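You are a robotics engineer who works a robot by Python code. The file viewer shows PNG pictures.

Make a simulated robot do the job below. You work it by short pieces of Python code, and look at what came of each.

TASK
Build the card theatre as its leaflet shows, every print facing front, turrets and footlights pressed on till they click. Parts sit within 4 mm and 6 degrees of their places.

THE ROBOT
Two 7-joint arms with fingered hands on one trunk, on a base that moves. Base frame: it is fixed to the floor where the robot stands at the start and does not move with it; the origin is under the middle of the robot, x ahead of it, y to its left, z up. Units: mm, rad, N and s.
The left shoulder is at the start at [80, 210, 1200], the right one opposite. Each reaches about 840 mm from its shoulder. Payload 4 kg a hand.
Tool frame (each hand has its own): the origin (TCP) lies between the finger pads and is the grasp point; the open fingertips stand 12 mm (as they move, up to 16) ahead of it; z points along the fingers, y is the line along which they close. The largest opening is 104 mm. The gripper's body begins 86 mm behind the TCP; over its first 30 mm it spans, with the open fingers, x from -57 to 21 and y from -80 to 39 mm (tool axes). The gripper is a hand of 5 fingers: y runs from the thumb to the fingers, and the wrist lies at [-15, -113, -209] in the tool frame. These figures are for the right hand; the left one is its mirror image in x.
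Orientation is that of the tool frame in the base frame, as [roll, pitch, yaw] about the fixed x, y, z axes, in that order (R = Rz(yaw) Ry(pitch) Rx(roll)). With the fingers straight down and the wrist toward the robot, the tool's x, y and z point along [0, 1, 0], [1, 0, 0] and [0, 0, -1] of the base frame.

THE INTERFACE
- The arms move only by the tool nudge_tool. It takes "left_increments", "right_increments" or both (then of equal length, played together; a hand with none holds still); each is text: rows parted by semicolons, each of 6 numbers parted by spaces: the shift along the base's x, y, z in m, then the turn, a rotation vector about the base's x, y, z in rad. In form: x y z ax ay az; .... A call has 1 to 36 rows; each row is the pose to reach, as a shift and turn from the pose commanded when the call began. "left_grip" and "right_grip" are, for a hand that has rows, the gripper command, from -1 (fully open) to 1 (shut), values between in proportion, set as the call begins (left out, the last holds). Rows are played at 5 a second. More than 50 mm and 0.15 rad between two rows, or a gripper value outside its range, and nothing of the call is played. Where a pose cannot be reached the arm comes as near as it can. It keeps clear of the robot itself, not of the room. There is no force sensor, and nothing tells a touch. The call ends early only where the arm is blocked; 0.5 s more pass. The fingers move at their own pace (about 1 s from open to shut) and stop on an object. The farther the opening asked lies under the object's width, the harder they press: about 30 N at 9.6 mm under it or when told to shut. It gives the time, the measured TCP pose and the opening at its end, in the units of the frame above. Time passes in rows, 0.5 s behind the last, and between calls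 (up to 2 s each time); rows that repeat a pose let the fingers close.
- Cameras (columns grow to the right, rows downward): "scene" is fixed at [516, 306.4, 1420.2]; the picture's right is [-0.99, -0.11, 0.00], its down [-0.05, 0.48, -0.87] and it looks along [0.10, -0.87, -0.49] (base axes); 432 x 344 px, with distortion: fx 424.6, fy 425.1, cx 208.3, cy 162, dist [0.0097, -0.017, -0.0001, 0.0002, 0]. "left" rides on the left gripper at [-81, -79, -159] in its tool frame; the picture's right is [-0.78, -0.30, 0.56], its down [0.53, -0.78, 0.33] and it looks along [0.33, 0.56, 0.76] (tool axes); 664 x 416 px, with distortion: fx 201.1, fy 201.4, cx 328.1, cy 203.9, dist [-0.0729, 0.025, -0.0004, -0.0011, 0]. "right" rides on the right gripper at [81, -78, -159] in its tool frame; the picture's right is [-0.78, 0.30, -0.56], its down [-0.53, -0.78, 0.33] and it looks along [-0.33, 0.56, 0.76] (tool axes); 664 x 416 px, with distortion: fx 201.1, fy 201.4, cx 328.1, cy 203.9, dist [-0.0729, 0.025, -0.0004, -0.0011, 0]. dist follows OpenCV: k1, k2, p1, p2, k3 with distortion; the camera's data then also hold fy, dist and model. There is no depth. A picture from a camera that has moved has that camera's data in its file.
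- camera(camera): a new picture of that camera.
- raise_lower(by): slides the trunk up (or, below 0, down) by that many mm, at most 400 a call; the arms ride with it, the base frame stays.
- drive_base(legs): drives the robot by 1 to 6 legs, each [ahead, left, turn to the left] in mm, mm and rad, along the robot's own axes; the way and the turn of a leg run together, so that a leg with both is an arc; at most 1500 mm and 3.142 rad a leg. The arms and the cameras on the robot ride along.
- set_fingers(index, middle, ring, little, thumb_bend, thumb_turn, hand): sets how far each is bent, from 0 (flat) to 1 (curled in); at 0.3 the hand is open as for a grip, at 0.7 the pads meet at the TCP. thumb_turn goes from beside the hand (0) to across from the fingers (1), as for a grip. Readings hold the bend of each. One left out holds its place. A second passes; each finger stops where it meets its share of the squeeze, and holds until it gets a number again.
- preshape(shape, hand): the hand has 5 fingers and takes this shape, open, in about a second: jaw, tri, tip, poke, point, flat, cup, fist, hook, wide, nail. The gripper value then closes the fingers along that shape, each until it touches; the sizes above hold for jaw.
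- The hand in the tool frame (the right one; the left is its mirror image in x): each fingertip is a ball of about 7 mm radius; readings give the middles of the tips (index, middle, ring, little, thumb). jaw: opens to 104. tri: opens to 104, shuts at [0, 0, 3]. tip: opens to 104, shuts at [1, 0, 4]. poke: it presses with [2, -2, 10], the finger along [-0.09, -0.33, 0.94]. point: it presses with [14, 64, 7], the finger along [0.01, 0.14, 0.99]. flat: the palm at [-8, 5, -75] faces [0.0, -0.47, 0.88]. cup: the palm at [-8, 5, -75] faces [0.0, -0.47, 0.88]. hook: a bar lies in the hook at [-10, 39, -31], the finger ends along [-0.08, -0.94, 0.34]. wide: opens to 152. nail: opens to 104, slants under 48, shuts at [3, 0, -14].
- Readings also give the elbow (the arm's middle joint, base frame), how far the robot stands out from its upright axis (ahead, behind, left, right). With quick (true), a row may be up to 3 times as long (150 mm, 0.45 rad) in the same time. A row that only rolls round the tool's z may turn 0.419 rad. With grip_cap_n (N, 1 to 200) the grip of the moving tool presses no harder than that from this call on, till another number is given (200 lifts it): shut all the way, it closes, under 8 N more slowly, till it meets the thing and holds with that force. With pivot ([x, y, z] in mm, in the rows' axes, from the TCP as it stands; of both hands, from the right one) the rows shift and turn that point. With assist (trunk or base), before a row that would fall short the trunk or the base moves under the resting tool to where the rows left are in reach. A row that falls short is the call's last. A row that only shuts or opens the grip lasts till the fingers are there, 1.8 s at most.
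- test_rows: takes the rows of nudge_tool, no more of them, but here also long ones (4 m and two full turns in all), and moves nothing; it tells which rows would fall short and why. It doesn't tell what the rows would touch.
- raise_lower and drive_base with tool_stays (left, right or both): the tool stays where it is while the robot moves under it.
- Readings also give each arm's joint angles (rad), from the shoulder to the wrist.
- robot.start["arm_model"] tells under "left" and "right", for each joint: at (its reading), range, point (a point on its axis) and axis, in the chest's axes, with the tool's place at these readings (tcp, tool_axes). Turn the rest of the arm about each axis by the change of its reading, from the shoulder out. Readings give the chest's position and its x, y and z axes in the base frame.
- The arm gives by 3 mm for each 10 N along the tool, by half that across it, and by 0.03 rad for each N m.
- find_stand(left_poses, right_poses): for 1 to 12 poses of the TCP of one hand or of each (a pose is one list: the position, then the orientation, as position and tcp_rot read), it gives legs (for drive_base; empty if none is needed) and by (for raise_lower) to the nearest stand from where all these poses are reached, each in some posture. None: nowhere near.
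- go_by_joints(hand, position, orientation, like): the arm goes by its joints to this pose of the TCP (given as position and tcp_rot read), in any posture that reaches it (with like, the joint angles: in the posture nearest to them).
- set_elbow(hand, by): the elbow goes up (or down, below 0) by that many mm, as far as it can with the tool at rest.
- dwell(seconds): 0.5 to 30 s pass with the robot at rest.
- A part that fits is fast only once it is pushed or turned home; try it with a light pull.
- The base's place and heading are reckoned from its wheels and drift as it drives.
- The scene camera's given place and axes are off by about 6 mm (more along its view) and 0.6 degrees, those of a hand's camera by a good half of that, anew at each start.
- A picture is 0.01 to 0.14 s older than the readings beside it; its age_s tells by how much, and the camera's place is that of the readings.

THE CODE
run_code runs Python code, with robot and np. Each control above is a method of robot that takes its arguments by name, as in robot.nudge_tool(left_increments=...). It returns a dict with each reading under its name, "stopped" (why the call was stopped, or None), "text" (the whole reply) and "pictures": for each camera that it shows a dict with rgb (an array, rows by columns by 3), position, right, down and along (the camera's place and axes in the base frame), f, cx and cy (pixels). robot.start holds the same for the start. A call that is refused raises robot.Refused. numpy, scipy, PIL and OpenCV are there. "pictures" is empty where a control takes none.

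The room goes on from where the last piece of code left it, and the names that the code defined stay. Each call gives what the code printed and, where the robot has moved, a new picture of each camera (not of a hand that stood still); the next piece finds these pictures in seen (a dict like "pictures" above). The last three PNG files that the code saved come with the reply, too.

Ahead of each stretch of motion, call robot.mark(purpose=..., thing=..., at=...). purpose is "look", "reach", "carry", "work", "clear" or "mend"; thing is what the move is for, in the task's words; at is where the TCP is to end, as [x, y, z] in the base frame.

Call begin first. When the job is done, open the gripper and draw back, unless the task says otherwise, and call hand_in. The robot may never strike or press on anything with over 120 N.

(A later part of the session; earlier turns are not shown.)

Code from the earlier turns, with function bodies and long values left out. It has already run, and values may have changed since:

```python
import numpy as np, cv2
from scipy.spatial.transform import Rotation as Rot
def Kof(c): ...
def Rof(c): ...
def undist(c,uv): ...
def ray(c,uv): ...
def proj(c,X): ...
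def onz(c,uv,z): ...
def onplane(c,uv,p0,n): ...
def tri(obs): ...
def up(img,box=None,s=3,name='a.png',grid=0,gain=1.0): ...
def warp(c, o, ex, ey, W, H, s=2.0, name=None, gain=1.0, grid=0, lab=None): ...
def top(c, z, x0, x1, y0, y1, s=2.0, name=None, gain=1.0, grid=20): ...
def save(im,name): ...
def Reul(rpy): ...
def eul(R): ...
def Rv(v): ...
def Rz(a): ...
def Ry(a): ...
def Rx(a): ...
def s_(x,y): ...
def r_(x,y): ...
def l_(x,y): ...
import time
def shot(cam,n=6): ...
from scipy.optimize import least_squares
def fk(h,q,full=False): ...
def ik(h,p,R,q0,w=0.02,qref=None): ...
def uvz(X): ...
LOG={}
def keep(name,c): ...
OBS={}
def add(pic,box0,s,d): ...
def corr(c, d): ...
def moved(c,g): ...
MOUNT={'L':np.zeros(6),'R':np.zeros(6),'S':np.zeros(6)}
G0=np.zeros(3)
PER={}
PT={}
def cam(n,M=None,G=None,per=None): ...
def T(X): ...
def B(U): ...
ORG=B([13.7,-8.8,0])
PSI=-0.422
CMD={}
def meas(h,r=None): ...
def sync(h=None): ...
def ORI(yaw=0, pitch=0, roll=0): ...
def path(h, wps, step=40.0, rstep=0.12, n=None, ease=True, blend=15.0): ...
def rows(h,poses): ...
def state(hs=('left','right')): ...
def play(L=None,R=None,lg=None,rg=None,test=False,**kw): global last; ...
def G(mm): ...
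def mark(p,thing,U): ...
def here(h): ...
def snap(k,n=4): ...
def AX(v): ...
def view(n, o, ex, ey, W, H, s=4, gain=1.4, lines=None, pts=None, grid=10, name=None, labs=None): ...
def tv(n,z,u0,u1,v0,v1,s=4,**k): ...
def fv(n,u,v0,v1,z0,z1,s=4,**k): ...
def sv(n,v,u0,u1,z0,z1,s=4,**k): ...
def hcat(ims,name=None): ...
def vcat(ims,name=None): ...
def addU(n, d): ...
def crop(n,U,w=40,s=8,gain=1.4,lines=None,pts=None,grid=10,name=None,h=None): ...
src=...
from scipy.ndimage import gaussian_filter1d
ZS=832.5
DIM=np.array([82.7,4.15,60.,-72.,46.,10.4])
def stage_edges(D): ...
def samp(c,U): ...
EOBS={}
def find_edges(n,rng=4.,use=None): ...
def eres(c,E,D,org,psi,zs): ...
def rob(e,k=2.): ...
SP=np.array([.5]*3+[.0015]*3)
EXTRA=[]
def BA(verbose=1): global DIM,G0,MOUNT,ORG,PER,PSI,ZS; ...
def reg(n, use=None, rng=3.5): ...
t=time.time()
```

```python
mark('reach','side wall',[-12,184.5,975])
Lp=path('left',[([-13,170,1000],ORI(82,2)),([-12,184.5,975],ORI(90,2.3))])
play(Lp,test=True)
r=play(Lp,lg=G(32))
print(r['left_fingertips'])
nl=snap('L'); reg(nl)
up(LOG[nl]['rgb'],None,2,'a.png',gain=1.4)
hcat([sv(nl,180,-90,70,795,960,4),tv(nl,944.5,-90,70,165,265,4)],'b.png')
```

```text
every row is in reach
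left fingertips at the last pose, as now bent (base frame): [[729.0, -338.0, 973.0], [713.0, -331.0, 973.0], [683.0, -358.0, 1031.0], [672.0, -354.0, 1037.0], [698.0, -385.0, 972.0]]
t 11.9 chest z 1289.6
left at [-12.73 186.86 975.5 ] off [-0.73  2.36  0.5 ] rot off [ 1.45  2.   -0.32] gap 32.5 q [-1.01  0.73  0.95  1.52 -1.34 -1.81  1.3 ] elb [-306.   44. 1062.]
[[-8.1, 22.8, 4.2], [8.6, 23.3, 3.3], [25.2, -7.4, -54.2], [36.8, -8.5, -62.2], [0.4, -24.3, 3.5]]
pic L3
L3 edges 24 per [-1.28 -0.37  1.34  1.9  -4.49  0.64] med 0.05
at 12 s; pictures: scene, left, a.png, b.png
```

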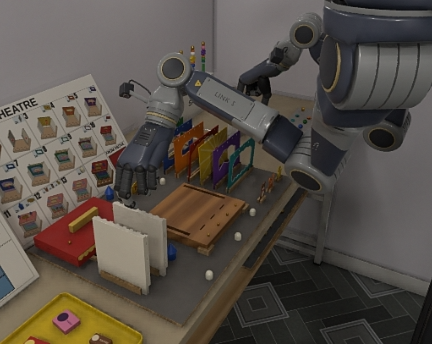

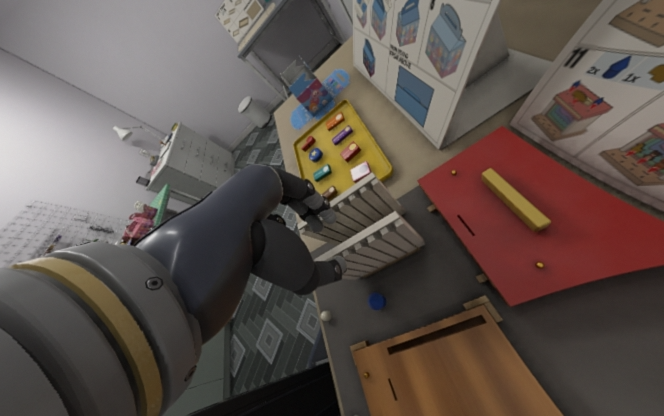

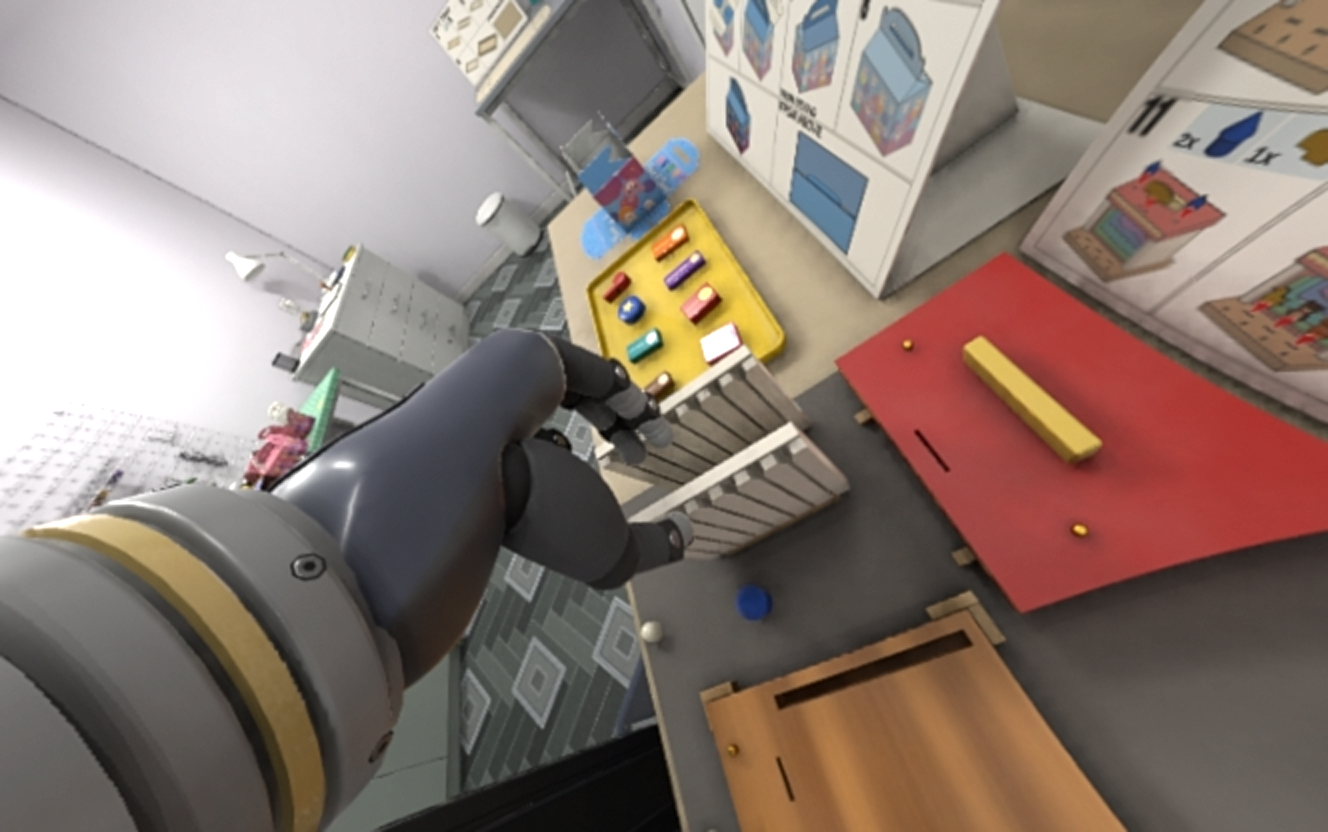

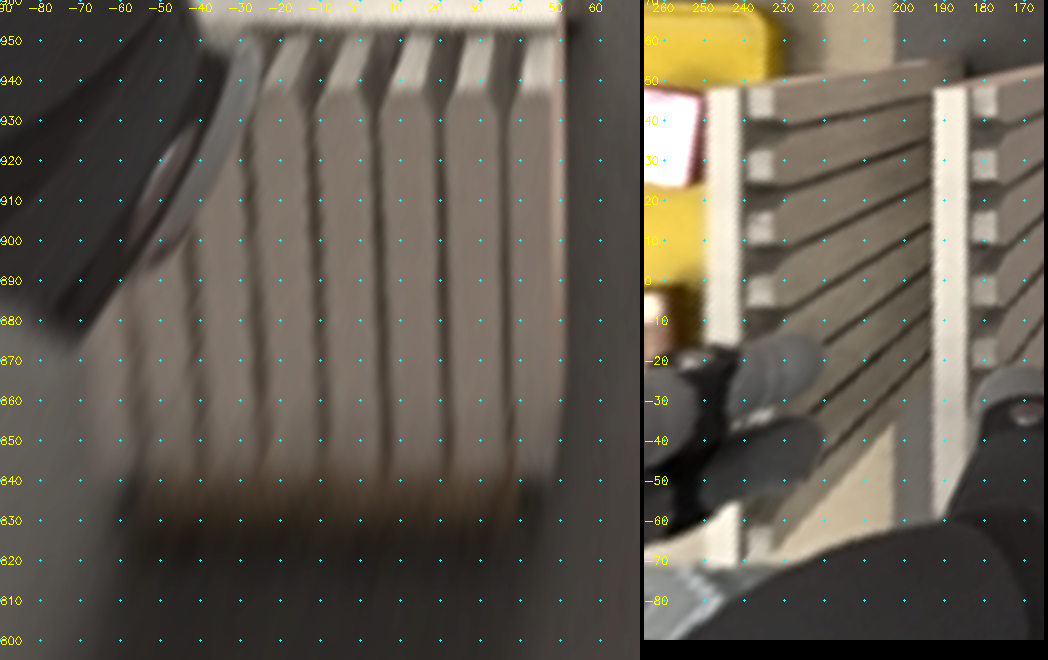

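```python
up(LOG['L3']['rgb'],(290,110,664,400),4,'a.png',grid=20,gain=1.4)
up(LOG['L3']['rgb'],(500,0,664,220),6,'b.png',gain=1.5)
```

```text
at 12 s; pictures: a.png, b.png
```

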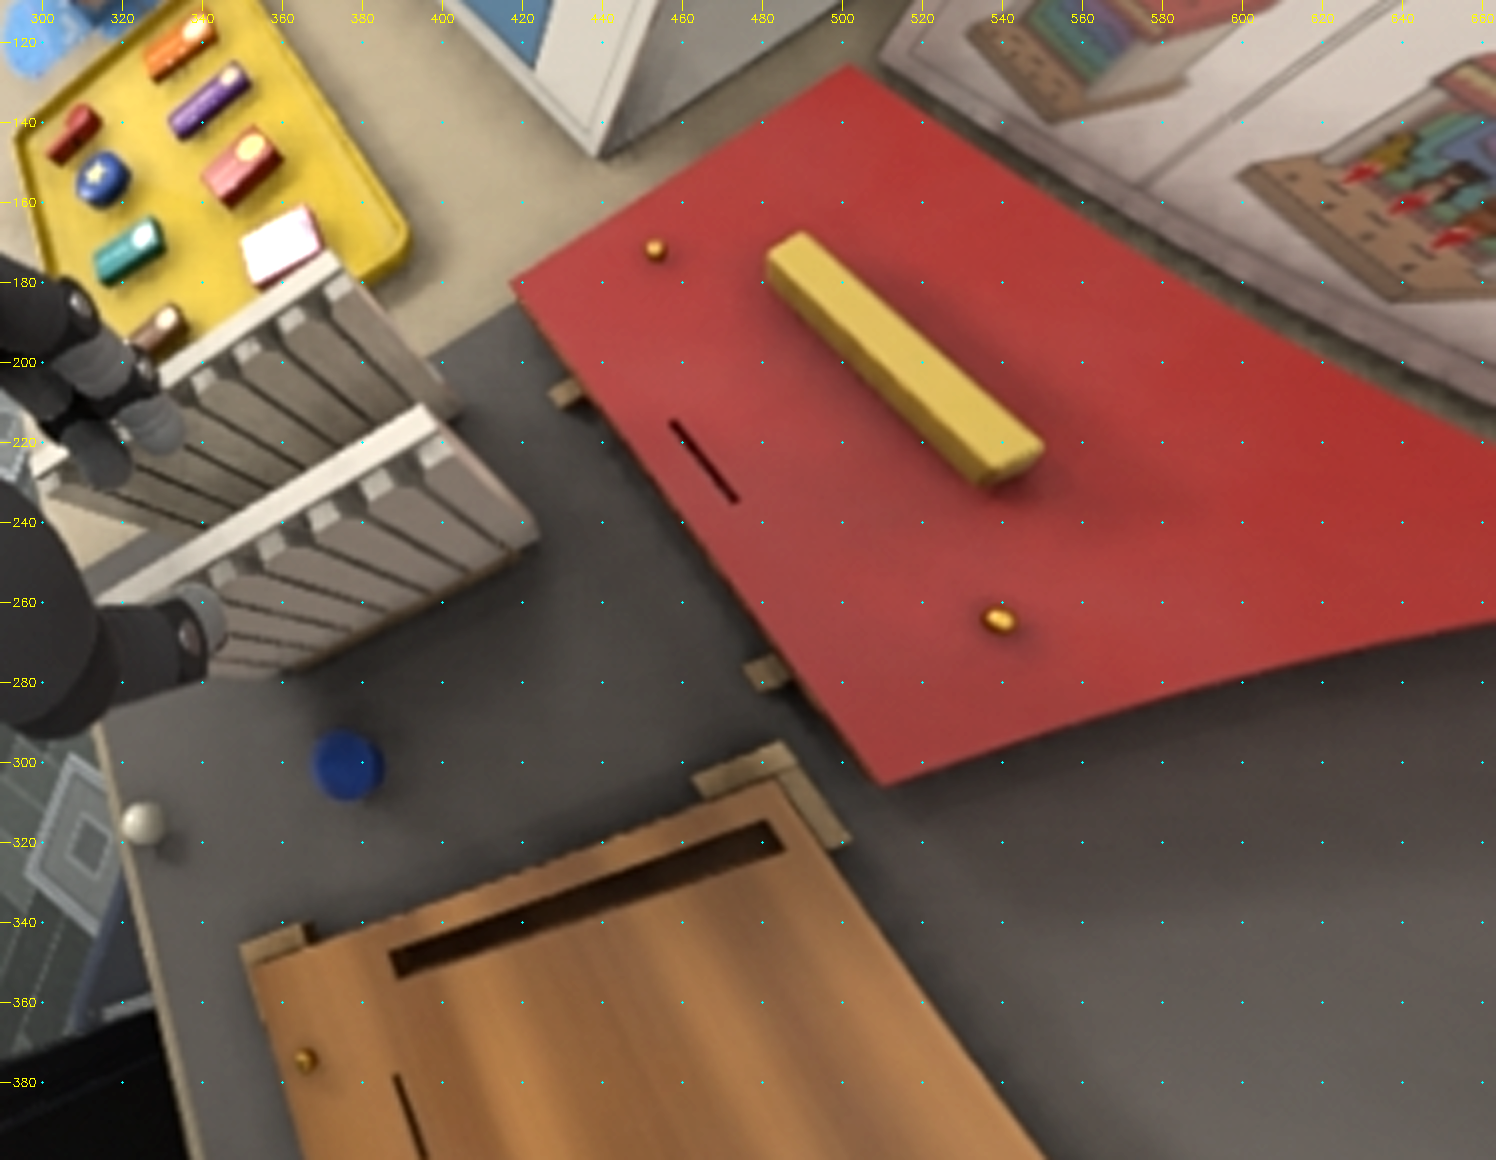

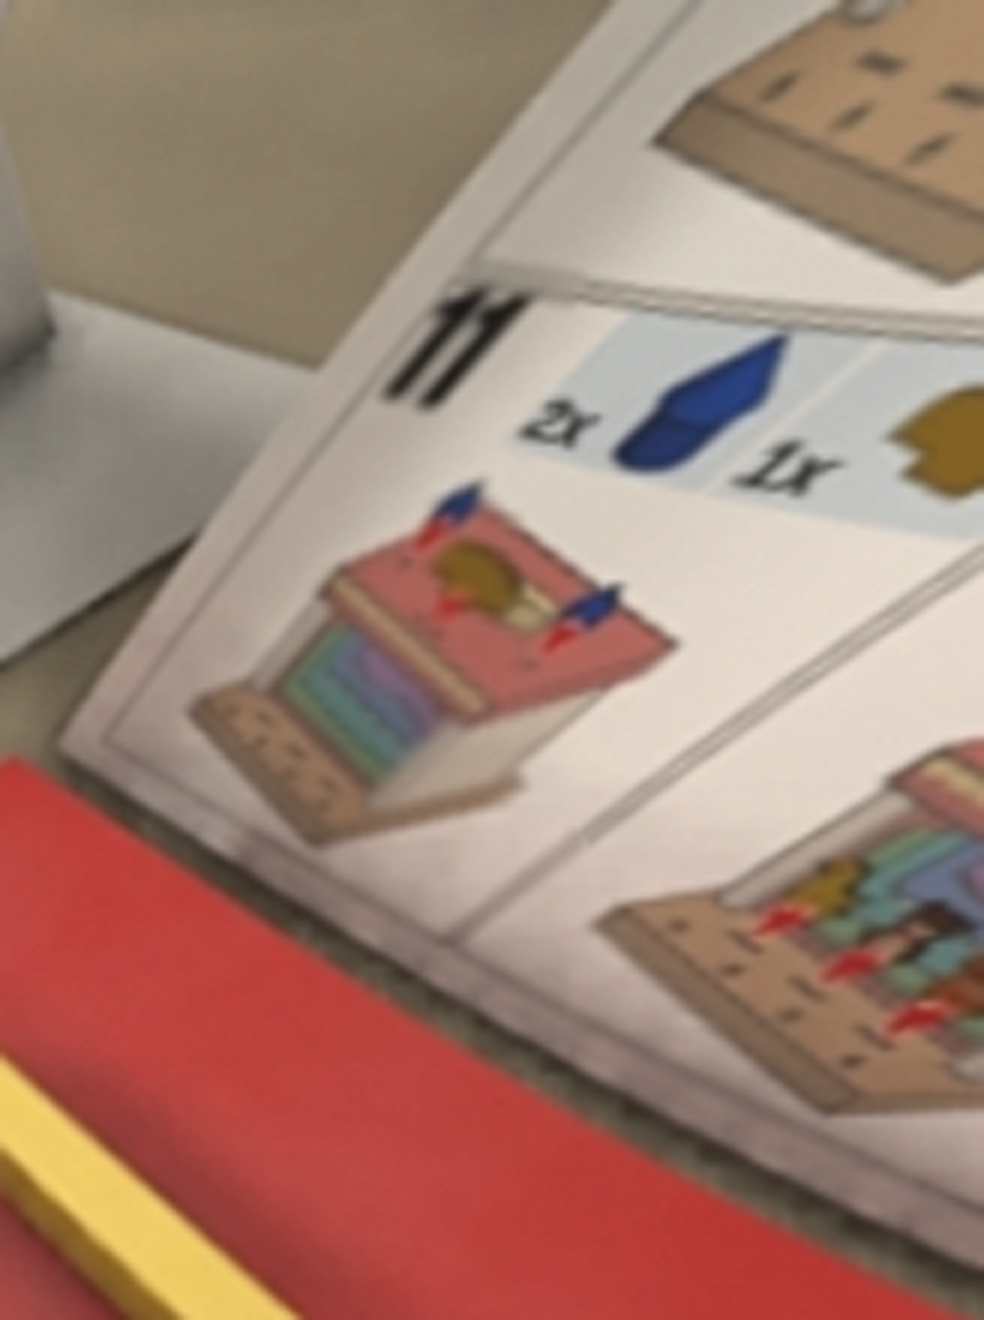

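```python
add('L3',(290,110),4,dict(fl1=(143,822),peg1=(306,1059),rpegL=(655,250),rpegR=(998,620),roofBL=(850,64),roofFR=(885,786),roofFL=(510,283),sBL=(770,781),sFL=(250,966)))
add('S1',(25,105),5,dict(roofFL=(263,768)))
add('L2',(270,120),3.5,dict(roofFL=(166,264)))
OBS['roofFL'].pop('L2')
BA(2)
hcat([tv('L3',944.5,-90,70,165,265,5),tv('L0',944.5,-90,70,165,265,5),tv('S1',944.5,-90,70,165,265,5)],'b.png')
state()
```

```text
L [2.25 2.33 0.93] [ 2.91 -4.86  3.19] sd [1.48 1.12 1.84 1.77 1.58 2.26]
R [ 1.8   0.01 -1.35] [-4.62  2.29  0.41] sd [1.62 1.33 1.89 1.97 1.54 2.17]
S [ 6.5  -1.62  1.49] [5.51 0.21 0.07] sd [2.13 2.53 2.05 1.64 2.81 1.99]
G [ -0.3    1.63 -13.69] DIM [ 82.65   4.03  59.9  -71.87  45.89  10.41] ORG [ 648.13 -534.73    0.  ] ZS 832.24 PSI -0.4216 sd [0.79 0.76 2.59 2.7 ]
L0 [-0.2   0.12  0.17 -0.57 -0.9   0.84] (28, np.float64(0.04))
L1 [-0.27  0.16 -0.07  0.38 -0.09 -0.89] (41, np.float64(0.09))
L2 [ 0.66 -0.23 -0.43  0.43  1.52  0.29] (52, np.float64(0.06))
L3 [-0.15 -0.01  0.35 -0.06 -0.83 -0.05] (24, np.float64(0.07))
R0 [ 0.14  0.18  0.15 -0.82  0.82 -0.43] (23, np.float64(0.17))
R1 [-0.08 -0.19 -0.01  0.48 -1.51  1.52] (16, np.float64(0.06))
R2 [-0.02  0.01 -0.17  0.05  0.84 -1.07] (52, np.float64(0.07))
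tealL [ -47.62 -131.39  924.63] L1:0.4 R1:0.3 S1:0.8 R0:0.4 R2:0.2
tealR [ -47.88 -288.13  922.99] L1:0.1 R1:0.2 S1:0.3
purpL [   0.88 -131.54  925.  ] L1:0.2 R1:0.4 S1:0.5 L2:0.3 R2:0.4
purpR [   0.33 -286.65  925.76] L1:0.2 R1:0.2 S1:0.5
yelL [  43.16 -131.64  925.42] L1:0.2 R1:0.2 S1:0.1 L2:0.4 R2:0.3
yelR [  44.18 -287.86  923.02] L1:0.1 R1:0.1 S1:0.2
redL [  70.2  -131.75  924.6 ] L1:0.8 R1:0.4 S1:0.5 L2:0.2 R2:1.1
redR [  69.94 -287.07  924.11] L1:0.1 R1:0.0 S1:0.1
orL [ 121.11 -132.06  924.77] L1:0.5 R1:0.1 S1:1.6 L2:0.3 R2:0.4
orR [ 120.98 -287.32  923.97] L1:0.3 R1:0.6 S1:0.2
bluL [ 159.84 -133.98  926.43] L1:1.1 R1:0.1 S1:0.0 R2:0.4
bluR [ 161.74 -286.66  924.19] L1:0.3 R1:0.6 S1:0.2
grL [ 190.32 -133.36  924.41] L1:0.5 R1:0.1 S1:0.2 R2:0.2
grR [ 191.47 -287.12  922.99] L1:0.2 R1:0.1 S1:0.3 R2:0.0
sBL [ 66.42  94.15 833.65] L1:0.7 R0:0.6 L0:0.3 R2:1.8 L3:0.2
sFR [-111.55  -94.77  831.72] L1:0.5 R1:0.4 S1:0.5 R0:0.9 R2:0.6
sFL [-111.1    94.36  830.35] L1:0.5 S1:0.4 R0:0.3 L0:0.7 L3:0.7
rsB [ 58.66 -82.68 832.89] L1:0.4 R1:0.2 S1:0.3
rsF [-58.95 -82.67 832.32] L1:0.3 R1:0.1 S1:0.3 R0:0.4
lsB [ 58.45  82.59 832.82] L1:0.2 R0:0.4 L0:0.2
fs2 [-72.    -0.45 832.6 ] L1:0.1 S1:0.1 R0:0.1 L0:0.1
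fs3 [-71.85 -46.01 832.69] L1:0.1 S1:0.1 R0:0.2
peg4 [-98.89 -65.65 835.07] L1:0.1 S1:0.1 R0:0.6 L2:0.2 R2:0.1
peg3 [-99.   -21.62 835.87] L1:0.1 S1:0.3 R0:0.2 L0:0.1 L2:0.6 R2:0.3
peg2 [-98.84  22.23 835.69] L1:0.3 S1:0.4 R0:0.2 L0:0.2 L2:0.5 R2:0.3
fl1 [-150.95  155.11  817.19] L1:0.1 S1:0.2 R0:0.4 L0:0.1 L2:0.3 L3:0.0
fl2 [-147.21   18.04  817.15] L1:0.3 S1:0.1 R0:0.2 L0:0.0 L2:0.4
fl3 [-137.24  -82.94  817.42] L1:0.2 S1:0.0 R0:0.4 L2:0.3 R2:0.3
fl4 [134.74 -92.14 818.13] L1:0.6 S1:0.2 L2:0.3 R2:0.3
matNL [-165.38  277.48  807.58] L1:0.3 S1:0.2 R0:0.8 L0:0.1
matNR [-165.57 -298.94  809.74] L1:0.1 R1:0.1 R2:0.2
sun [  40.38 -221.34  875.82] L1:0.2 R1:0.2 R2:0.1
leafTR [ 388.85 -131.88 1066.88] L1:0.1 S1:0.3 R0:0.4
leafBR [ 237.1  -124.93  809.98] L1:0.8 S1:0.2 R2:0.3
rpegR [131.4  108.83 848.2 ] L1:0.3 R0:0.1 L0:0.3 L2:0.3 R2:0.3 L3:0.1
sBR [ 65.75 -94.95 831.07] R1:0.2 S1:0.3
t2tip [211.13  33.59 848.41] R1:0.1 S1:0.3 L2:0.7 R2:1.2
lsF [-60.25  83.31 833.6 ] S1:0.4 R0:0.6 L0:0.1
fs1 [-71.99  45.45 832.74] S1:0.1 R0:0.1 L0:0.1
peg1 [-98.85  66.1  835.12] S1:0.1 R0:0.3 L0:0.2 L2:0.2 L3:0.1
t1tip [-53.65 143.08 849.82] S1:0.1 L0:0.1
rpegL [131.55 244.46 848.43] S1:0.3 L2:0.2 L3:0.3
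wAF [-70.42 242.67 944.87] S1:0.2 R0:0.2 L0:0.2
wAB [ 47.21 243.17 942.95] S1:0.1 R0:0.2 L0:0.1
wBF [-71.29 186.11 945.2 ] S1:0.2 R0:0.2 L0:0.4
wBB [ 45.95 186.12 943.46] S1:0.1 R0:0.2 L0:0.2
roofBL [215.4  267.74 842.95] S1:0.5 R0:0.6 L2:0.3 L3:0.3
roofFL [ 87.85 268.07 841.68] S1:0.1 L3:0.1
roofBR [214.51  85.75 843.  ] S1:0.2 R0:0.6 L2:0.5 R2:0.1
roofFR [ 88.4   85.22 841.7 ] R0:0.7 L0:0.6 L2:0.9 R2:0.9 L3:0.1
left at [-15.15 186.9  975.5 ] off [-0.74  2.36  0.5 ] rot off [ 1.45  2.   -0.32] gap 32.5 q [-1.01  0.73  0.95  1.52 -1.34 -1.81  1.3 ] elb [-308.   43. 1062.]
right at [ -59.85 -232.42 1011.7 ] off [-0.12  1.09  1.7 ] rot off [3.   1.59 0.21] gap 23.6 q [ 1.2   0.36 -1.16  2.21  0.3  -1.68  0.19] elb [-381. -308. 1008.]
at 12 s; pictures: b.png
```

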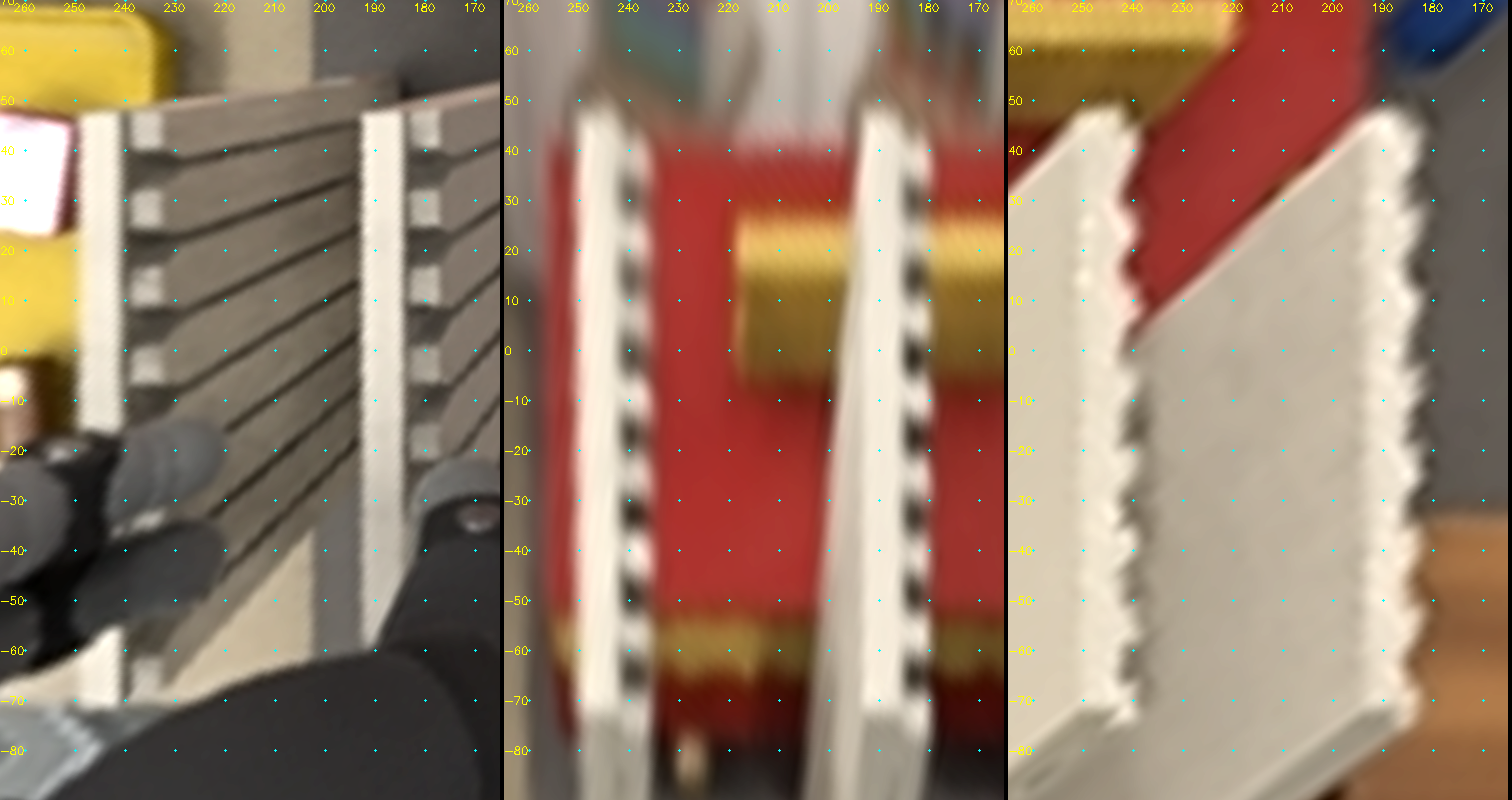

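```python
def off(h):
    return T(meas(h)[0])-T(CMD[h][0])
def hold(h,n=1): return [CMD[h]]*n
o=off('left')
mark('reach','side wall',[-12,186.3,932])
play(path('left',[(np.array([-12,185.3,958])-o,None),(np.array([-12,186.3,932])-o,None)],step=25))
r=play(hold('left'),lg=-G(104)*1.0)
print(r['left_fingertips'],r['left_bend'])
```

```text
t 13.2 chest z 1289.6
left at [-11.94 185.38 933.1 ] off [-0.68  1.44  1.6 ] rot off [ 1.45  2.   -3.32] gap 32.5 q [-1.02  0.67  0.99  1.45 -1.27 -1.76  1.41] elb [-315.   52. 1049.]
t 14.7 chest z 1289.6
left at [-13.62 184.96 933.  ] off [-2.35  1.01  1.5 ] rot off [ 1.45  2.   -3.32] gap 9.5 q [-1.02  0.67  0.99  1.45 -1.27 -1.76  1.41] elb [-316.   51. 1047.]
[[-9.1, 11.2, 4.0], [8.7, 11.2, 3.0], [25.0, -6.7, -56.6], [36.5, -8.2, -64.4], [0.3, -12.1, 0.9]] [0.67, 0.68, 0.96, 0.98, 0.66, 1.0]
at 15 s; pictures: scene, left
```

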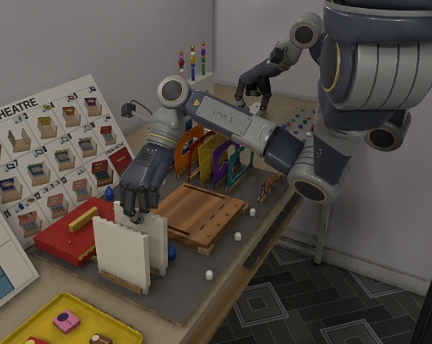

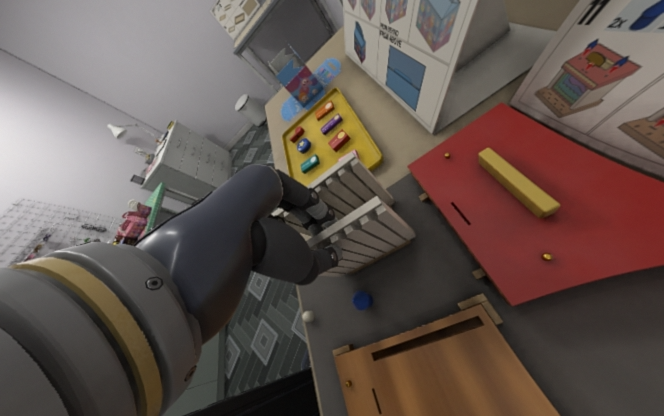

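```python
nl=snap('L'); reg(nl)
def toolfrom(n):
    # true tool pose from a registered hand picture
    h='left' if n[0]=='L' else 'right'; c0=LOG[n]; st=c0['state']
    p,R=meas(h,st); ca=cam(n); cb=cam(n,per={})
    D=Rof(ca).T@Rof(cb)
    return D@(p-cb['position'])+ca['position'],D@R
print(T(toolfrom('L3')[0]),T(toolfrom(nl)[0]))
a=hcat([tv(nl,944.5,-90,70,165,265,4),sv(nl,180,-90,70,795,960,4)],'a.png')
p=here('left')
mark('carry','side wall',[0,-79.7,975])
w=[(p+[0,-1,25],None),(p+[0,-6,62],None),([-8,130,1000],ORI(70,0)),([0,45,1000],ORI(0)),([0,-45,995],ORI(-70)),([1,-80.5,975],ORI(-90))]
Lp=path('left',w,step=40,rstep=0.135); print(len(Lp))
play(Lp,test=True)
```

```text
pic L4
L4 edges 23 per [ 0.28  0.8   0.3  -1.66 -0.05 -0.66] med 0.11
[-15.5  187.19 975.42] [-14.08 184.17 932.25]
27
left hand would fall short: row 27 (row 27: joint 4, 6 at its end (1 is at the shoulder); short by 4.0 mm and 2.688 rad; another posture of the arm reaches the last pose; with assist the robot looks for a place from which the rows are in reach)
left fingertips at the last pose, as now bent (base frame): [[603.0, -614.0, 972.0], [619.0, -621.0, 973.0], [641.0, -611.0, 1033.0], [651.0, -615.0, 1040.0], [620.0, -597.0, 974.0]]
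at 15 s; pictures: scene, a.png
```

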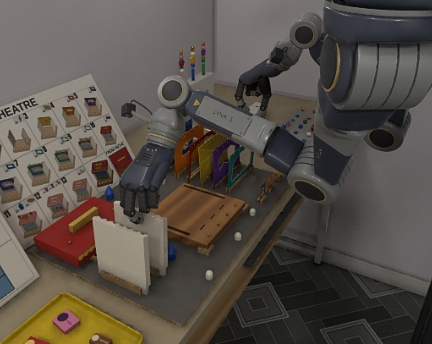

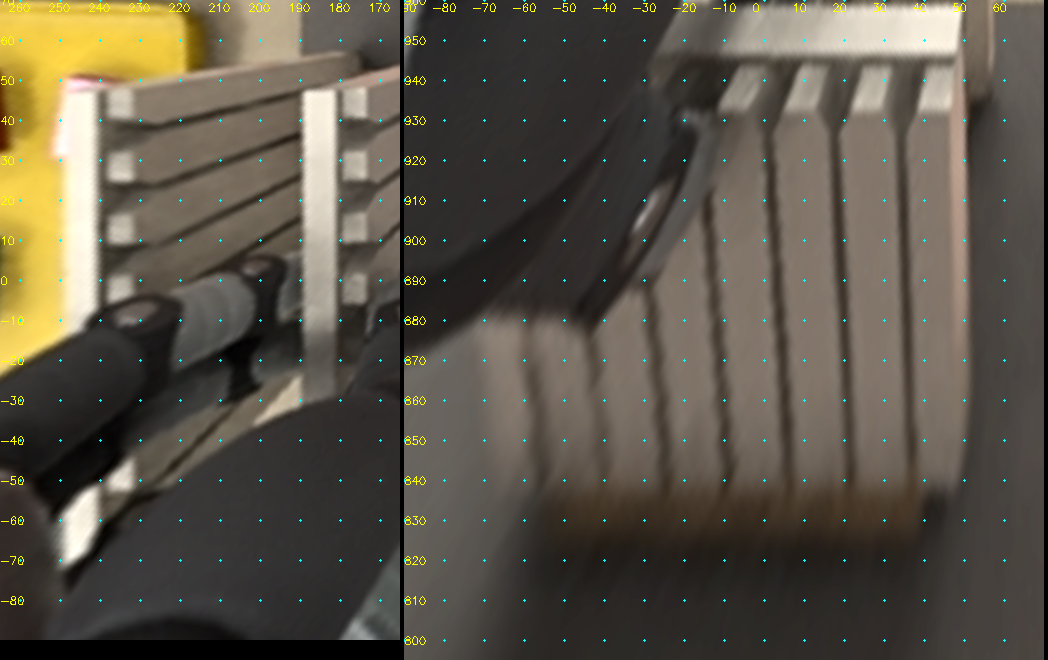

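```python
def rows(h,poses):
    p0,R0_=CMD[h]; out=[]; prev=np.zeros(3)
    for p,R in poses:
        v=Rot.from_matrix(R@R0_.T).as_rotvec(); a=np.linalg.norm(v)
        if a>1e-6:
            v2=v/a*(a-2*np.pi)
            if np.linalg.norm(v2-prev)<np.linalg.norm(v-prev): v=v2
        prev=v; out.append(' '.join('%.5f'%x for x in np.r_[(p-p0)/1000,v]))
    return '; '.join(out)
r=play(Lp,test=True)
if 'every row' in r['text']:
    r=play(Lp)
    print(r['left_fingertips'])
    nl=snap('L'); reg(nl); nr=snap('R'); reg(nr)
    up(LOG[nl]['rgb'],(280,120,560,400),4,'a.png',gain=1.4,grid=20);up(LOG[nr]['rgb'],(60,0,340,280),4,'b.png',gain=1.4,grid=20)
```

```text
every row is in reach
left fingertips at the last pose, as now bent (base frame): [[603.0, -614.0, 972.0], [619.0, -621.0, 973.0], [641.0, -611.0, 1033.0], [651.0, -615.0, 1040.0], [620.0, -597.0, 974.0]]
t 20.6 chest z 1289.7
left at [  0.27 -78.87 974.4 ] off [-0.73  1.63 -0.6 ] rot off [-0.6   4.    3.64] gap 6.4 q [-0.81  0.8   0.69  1.28  0.15 -1.77 -1.28] elb [-266.   57. 1070.]
[[-7.5, 9.2, 4.3], [10.0, 12.1, 4.0], [25.2, -4.0, -66.2], [37.7, -6.1, -69.8], [4.2, -11.9, 1.5]]
pic L5
L5 edges 33 per [ 0.14 -0.02  0.42  2.05 -0.01  0.78] med 0.15
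pic R3
R3 edges 52 per [ 0.08  0.17 -0.07  0.44  0.72 -1.  ] med 0.06
at 21 s; pictures: scene, left, a.png, b.png
```

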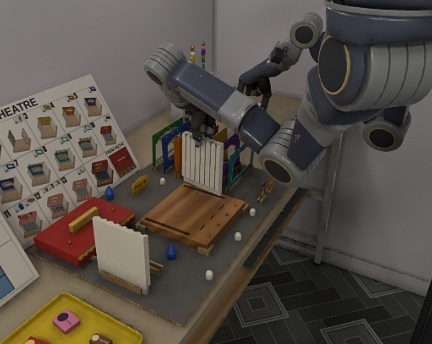

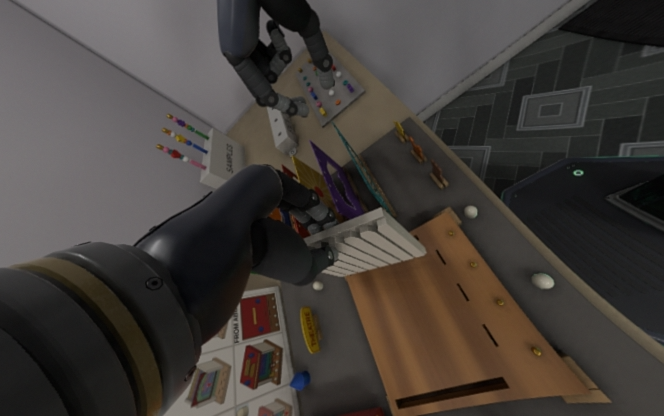

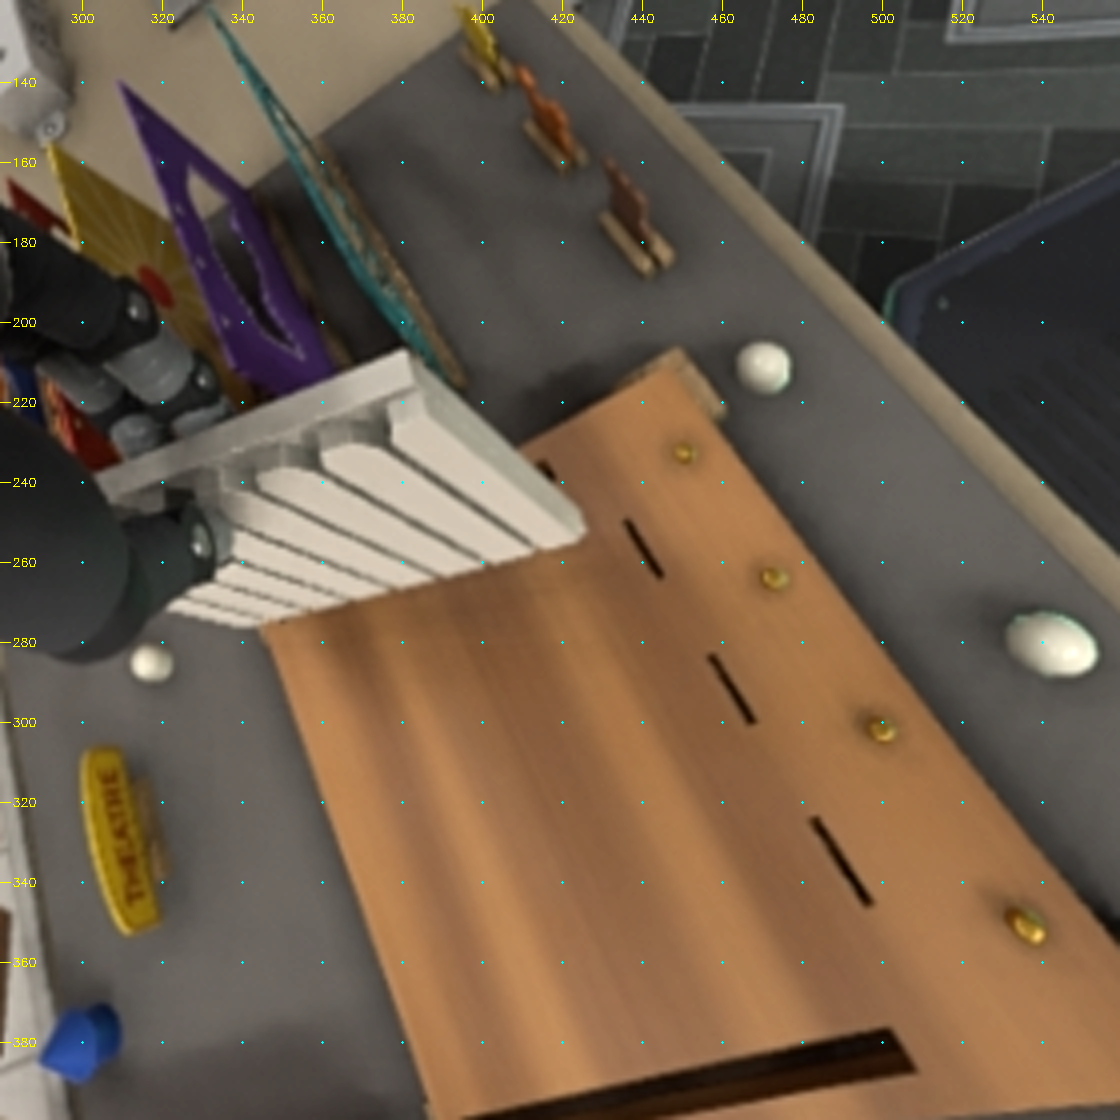

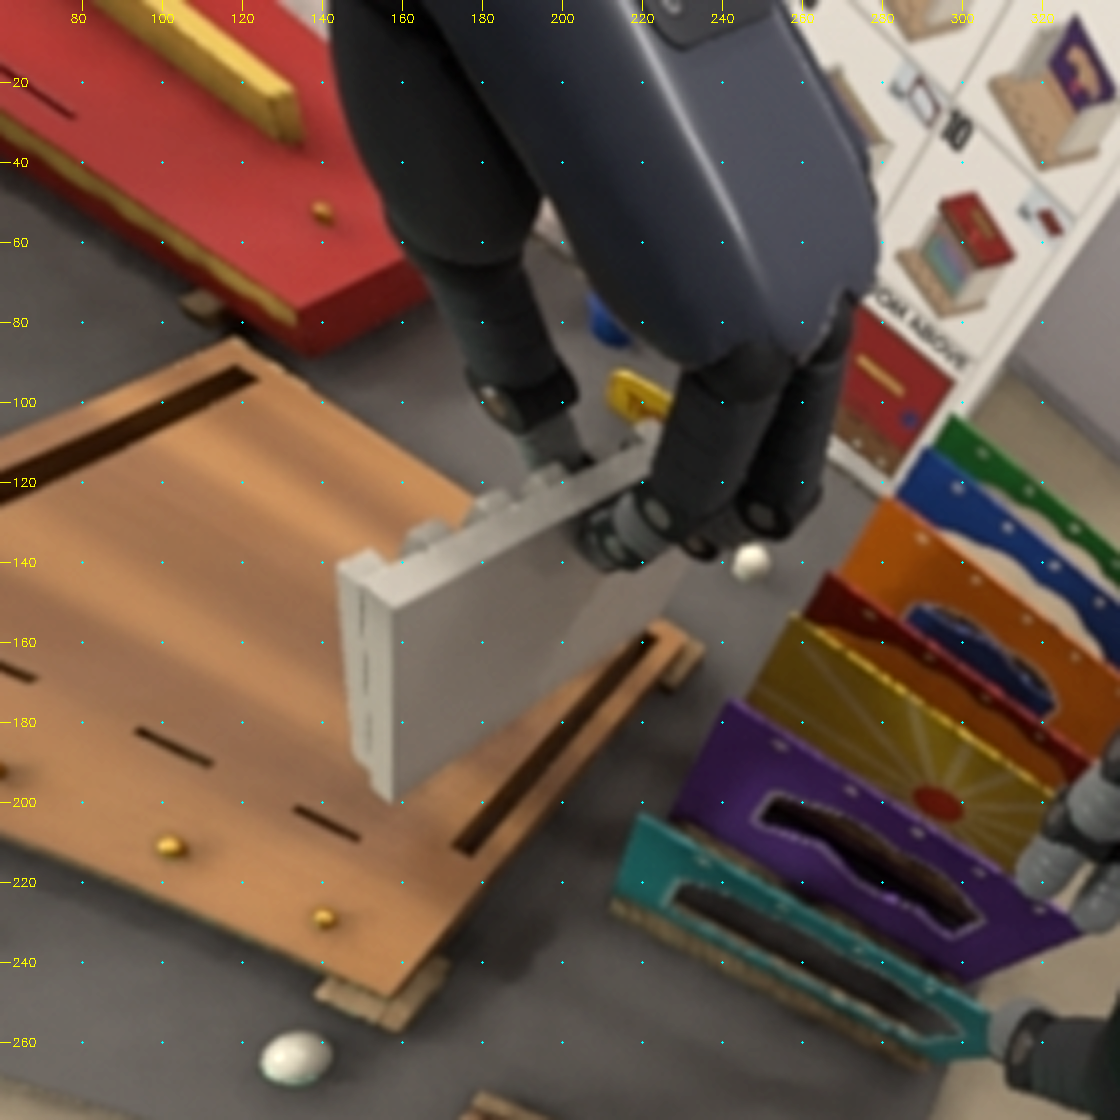

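```python
src=r'''
def pose_apply(x,Pm):
    # x: position (stage axes) + rotvec in mrad
    return np.array(Pm,float)@Rv(np.array(x[3:6])/1000).T+x[:3]
def imsamp(c,uv):
    uv=uv.astype(np.float32); return cv2.remap(c['f32'],uv[...,0],uv[...,1],cv2.INTER_CUBIC)
def edge_search(c,A,Bq,rng,npts,kind=0,minstr=3.):
    # A,Bq stage points; returns [(t, observed px, normal, strength)]
    out=[]; ts=(np.arange(npts)+.5)/npts; H,W=c['rgb'].shape[:2]
    d=np.arange(-rng-2,rng+2.01,.1)
    for t in ts:
        U=A+(Bq-A)*t; p=proj(c,B(U)); q=proj(c,B(U+(Bq-A)/np.linalg.norm(Bq-A)))
        if not(3<p[0]<W-3 and 3<p[1]<H-3): continue
        tg=(q-p); L=np.linalg.norm(tg)*np.linalg.norm(Bq-A)/npts; tg/=np.linalg.norm(tg); nr=np.array([-tg[1],tg[0]])
        hl=min(L/2,2.5)
        uv=p+d[None,:,None]*nr+np.linspace(-hl,hl,5)[:,None,None]*tg
        pr=imsamp(c,uv).mean(0)
        if kind==0: g=np.linalg.norm(gaussian_filter1d(pr,3,axis=0,order=1),axis=1)*10
        elif kind=='dark': g=gaussian_filter1d(pr.mean(1),6,order=2)*100*1.7
        elif kind=='bright': g=-gaussian_filter1d(pr.mean(1),6,order=2)*100*1.7
        else: g=np.abs(gaussian_filter1d(pr@np.array(kind,float),3,order=1))*10
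        sc=g*np.exp(-.5*(d/(rng*1.0))**2); m=abs(d)<=rng
        pk=[i for i in range(1,len(d)-1) if m[i] and g[i]>=g[i-1] and g[i]>g[i+1]]
        if not pk: continue
        k=max(pk,key=lambda i:sc[i])
        if g[k]<minstr: continue
        den=g[k-1]-2*g[k]+g[k+1]; dk=.5*(g[k-1]-g[k+1])/den if den<0 else 0
        out.append((t,p+(d[k]+dk*.1)*nr,nr,g[k]))
    return out
def efit(model,x0,sig,rngs=(3,2,1.3,1.0),sd=0.25,show=True):
    # model(x) -> list of (pic, A, B, npts, kind)
    x=np.array(x0,float); x0=x.copy(); sig=np.array(sig,float); cams={}
    for rg in rngs:
        M=model(x); ob=[]
        for j,(n,A,Bq,k,kind) in enumerate(M):
            if n not in cams: cams[n]=cam(n)
            ob+= [(j,n)+o for o in edge_search(cams[n],np.array(A,float),np.array(Bq,float),rg,k,kind)]
        J=np.array([o[0] for o in ob]); TT=np.array([o[2] for o in ob]); PP=np.array([o[3] for o in ob]); NN=np.array([o[4] for o in ob]); nm=np.array([o[1] for o in ob])
        def res(x):
            M=model(x); A=np.array([m[1] for m in M],float)[J]; Bq=np.array([m[2] for m in M],float)[J]; U=B(A+(Bq-A)*TT[:,None]); e=np.zeros(len(J))
            for n in cams:
                m=nm==n
                if m.any(): e[m]=((proj(cams[n],U[m])-PP[m])*NN[m]).sum(1)
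            return e
        s=least_squares(lambda y:np.r_[y,rob(res(x0+y*sig)/sd)],(x-x0)/sig); x=x0+s.x*sig
    sdv=np.sqrt(np.diag(np.linalg.inv(s.jac.T@s.jac)))*sig; e=res(x)
    if show:
        print('fit',x,'\n sd',sdv)
        print(' '.join('%d%s:%d/%.2f'%(j,M[j][0],(J==j).sum(),np.median(e[J==j])) for j in sorted(set(J))))
    return x
def pfit(model,obs,x0,sig):
    # obs: list of (pic, model point index, uv)
    x0=np.array(x0,float); sig=np.array(sig,float)
    def f(y):
        Pm=model(x0+y*sig); return np.r_[y,np.concatenate([(proj(cam(n),B(Pm[i]))-uv)/.5 for n,i,uv in obs])]
    s=least_squares(f,np.zeros(len(x0))); print('pfit',x0+s.x*sig,'res px',(f(s.x)[len(x0):]*.5).round(1)); return x0+s.x*sig
def px(box0,s,x,y): return np.array([box0[0]+(x+.5)/s-.5,box0[1]+(y+.5)/s-.5])
def boxl(a0,a1,b0,b1,c0,c1):
    v=lambda i,j,k:[(a0,a1)[i],(b0,b1)[j],(c0,c1)[k]]
    return [[v(0,0,k),v(1,0,k),v(1,1,k),v(0,1,k),v(0,0,k)] for k in(0,1)]+[[v(i,j,0),v(i,j,1)] for i in(0,1) for j in(0,1)]
'''
open('f.py','w').write(src); exec(src)
ns=snap('S',8)
# wall with ribs toward +v; origin: middle of the plate's bottom edge
WH=135.
Pm=np.array([[-59.5,-3.8,WH],[-59.5,3.8,WH],[-59.5,9.8,16.5],[59.5,9.8,16.5],[-59.5,-3.8,0],[59.5,-3.8,0]])
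ob=[('L5',0,px((280,120),4,404,349)),('L5',1,px((280,120),4,413,384)),('L5',2,px((280,120),4,586,530)),('L5',3,px((280,120),4,250,628)),
('R3',0,px((60,0),4,391,608)),('R3',1,px((60,0),4,358,584)),('R3',4,px((60,0),4,390,803)),('R3',5,px((60,0),4,688,573))]
xw=pfit(lambda x:pose_apply(x,Pm),ob,[0,-82,852,0,0,0],[20,20,20,300,300,300])
def wl(x,sg=1): return [pose_apply(x,l) for l in boxl(-59.5,59.5,-3.8,3.8,0,WH)+boxl(-59.5,59.5,3.8*sg,9.8*sg,16.5,WH-2)]
hcat([crop('L5',[-10,-78,930],75,5,lines=wl(xw),grid=0),crop('R3',[-10,-80,930],65,6,lines=wl(xw),grid=0)],'a.png')
hcat([crop(ns,[0,-80,920],40,9,lines=wl(xw),grid=0),crop(ns,[0,-80,920],40,9,grid=0)],'b.png')
```

```text
pic S2
pfit [   1.08  -69.12  852.28   83.4    -1.34 -170.46] res px [ 0.3 -1.2  0.6 -1.8 -4.4  2.6 -3.6  2.5 -0.7 -0.3 -0.7 -1.3  3.  -0.9 -7.5  9.6]
at 21 s; pictures: a.png, b.png
```

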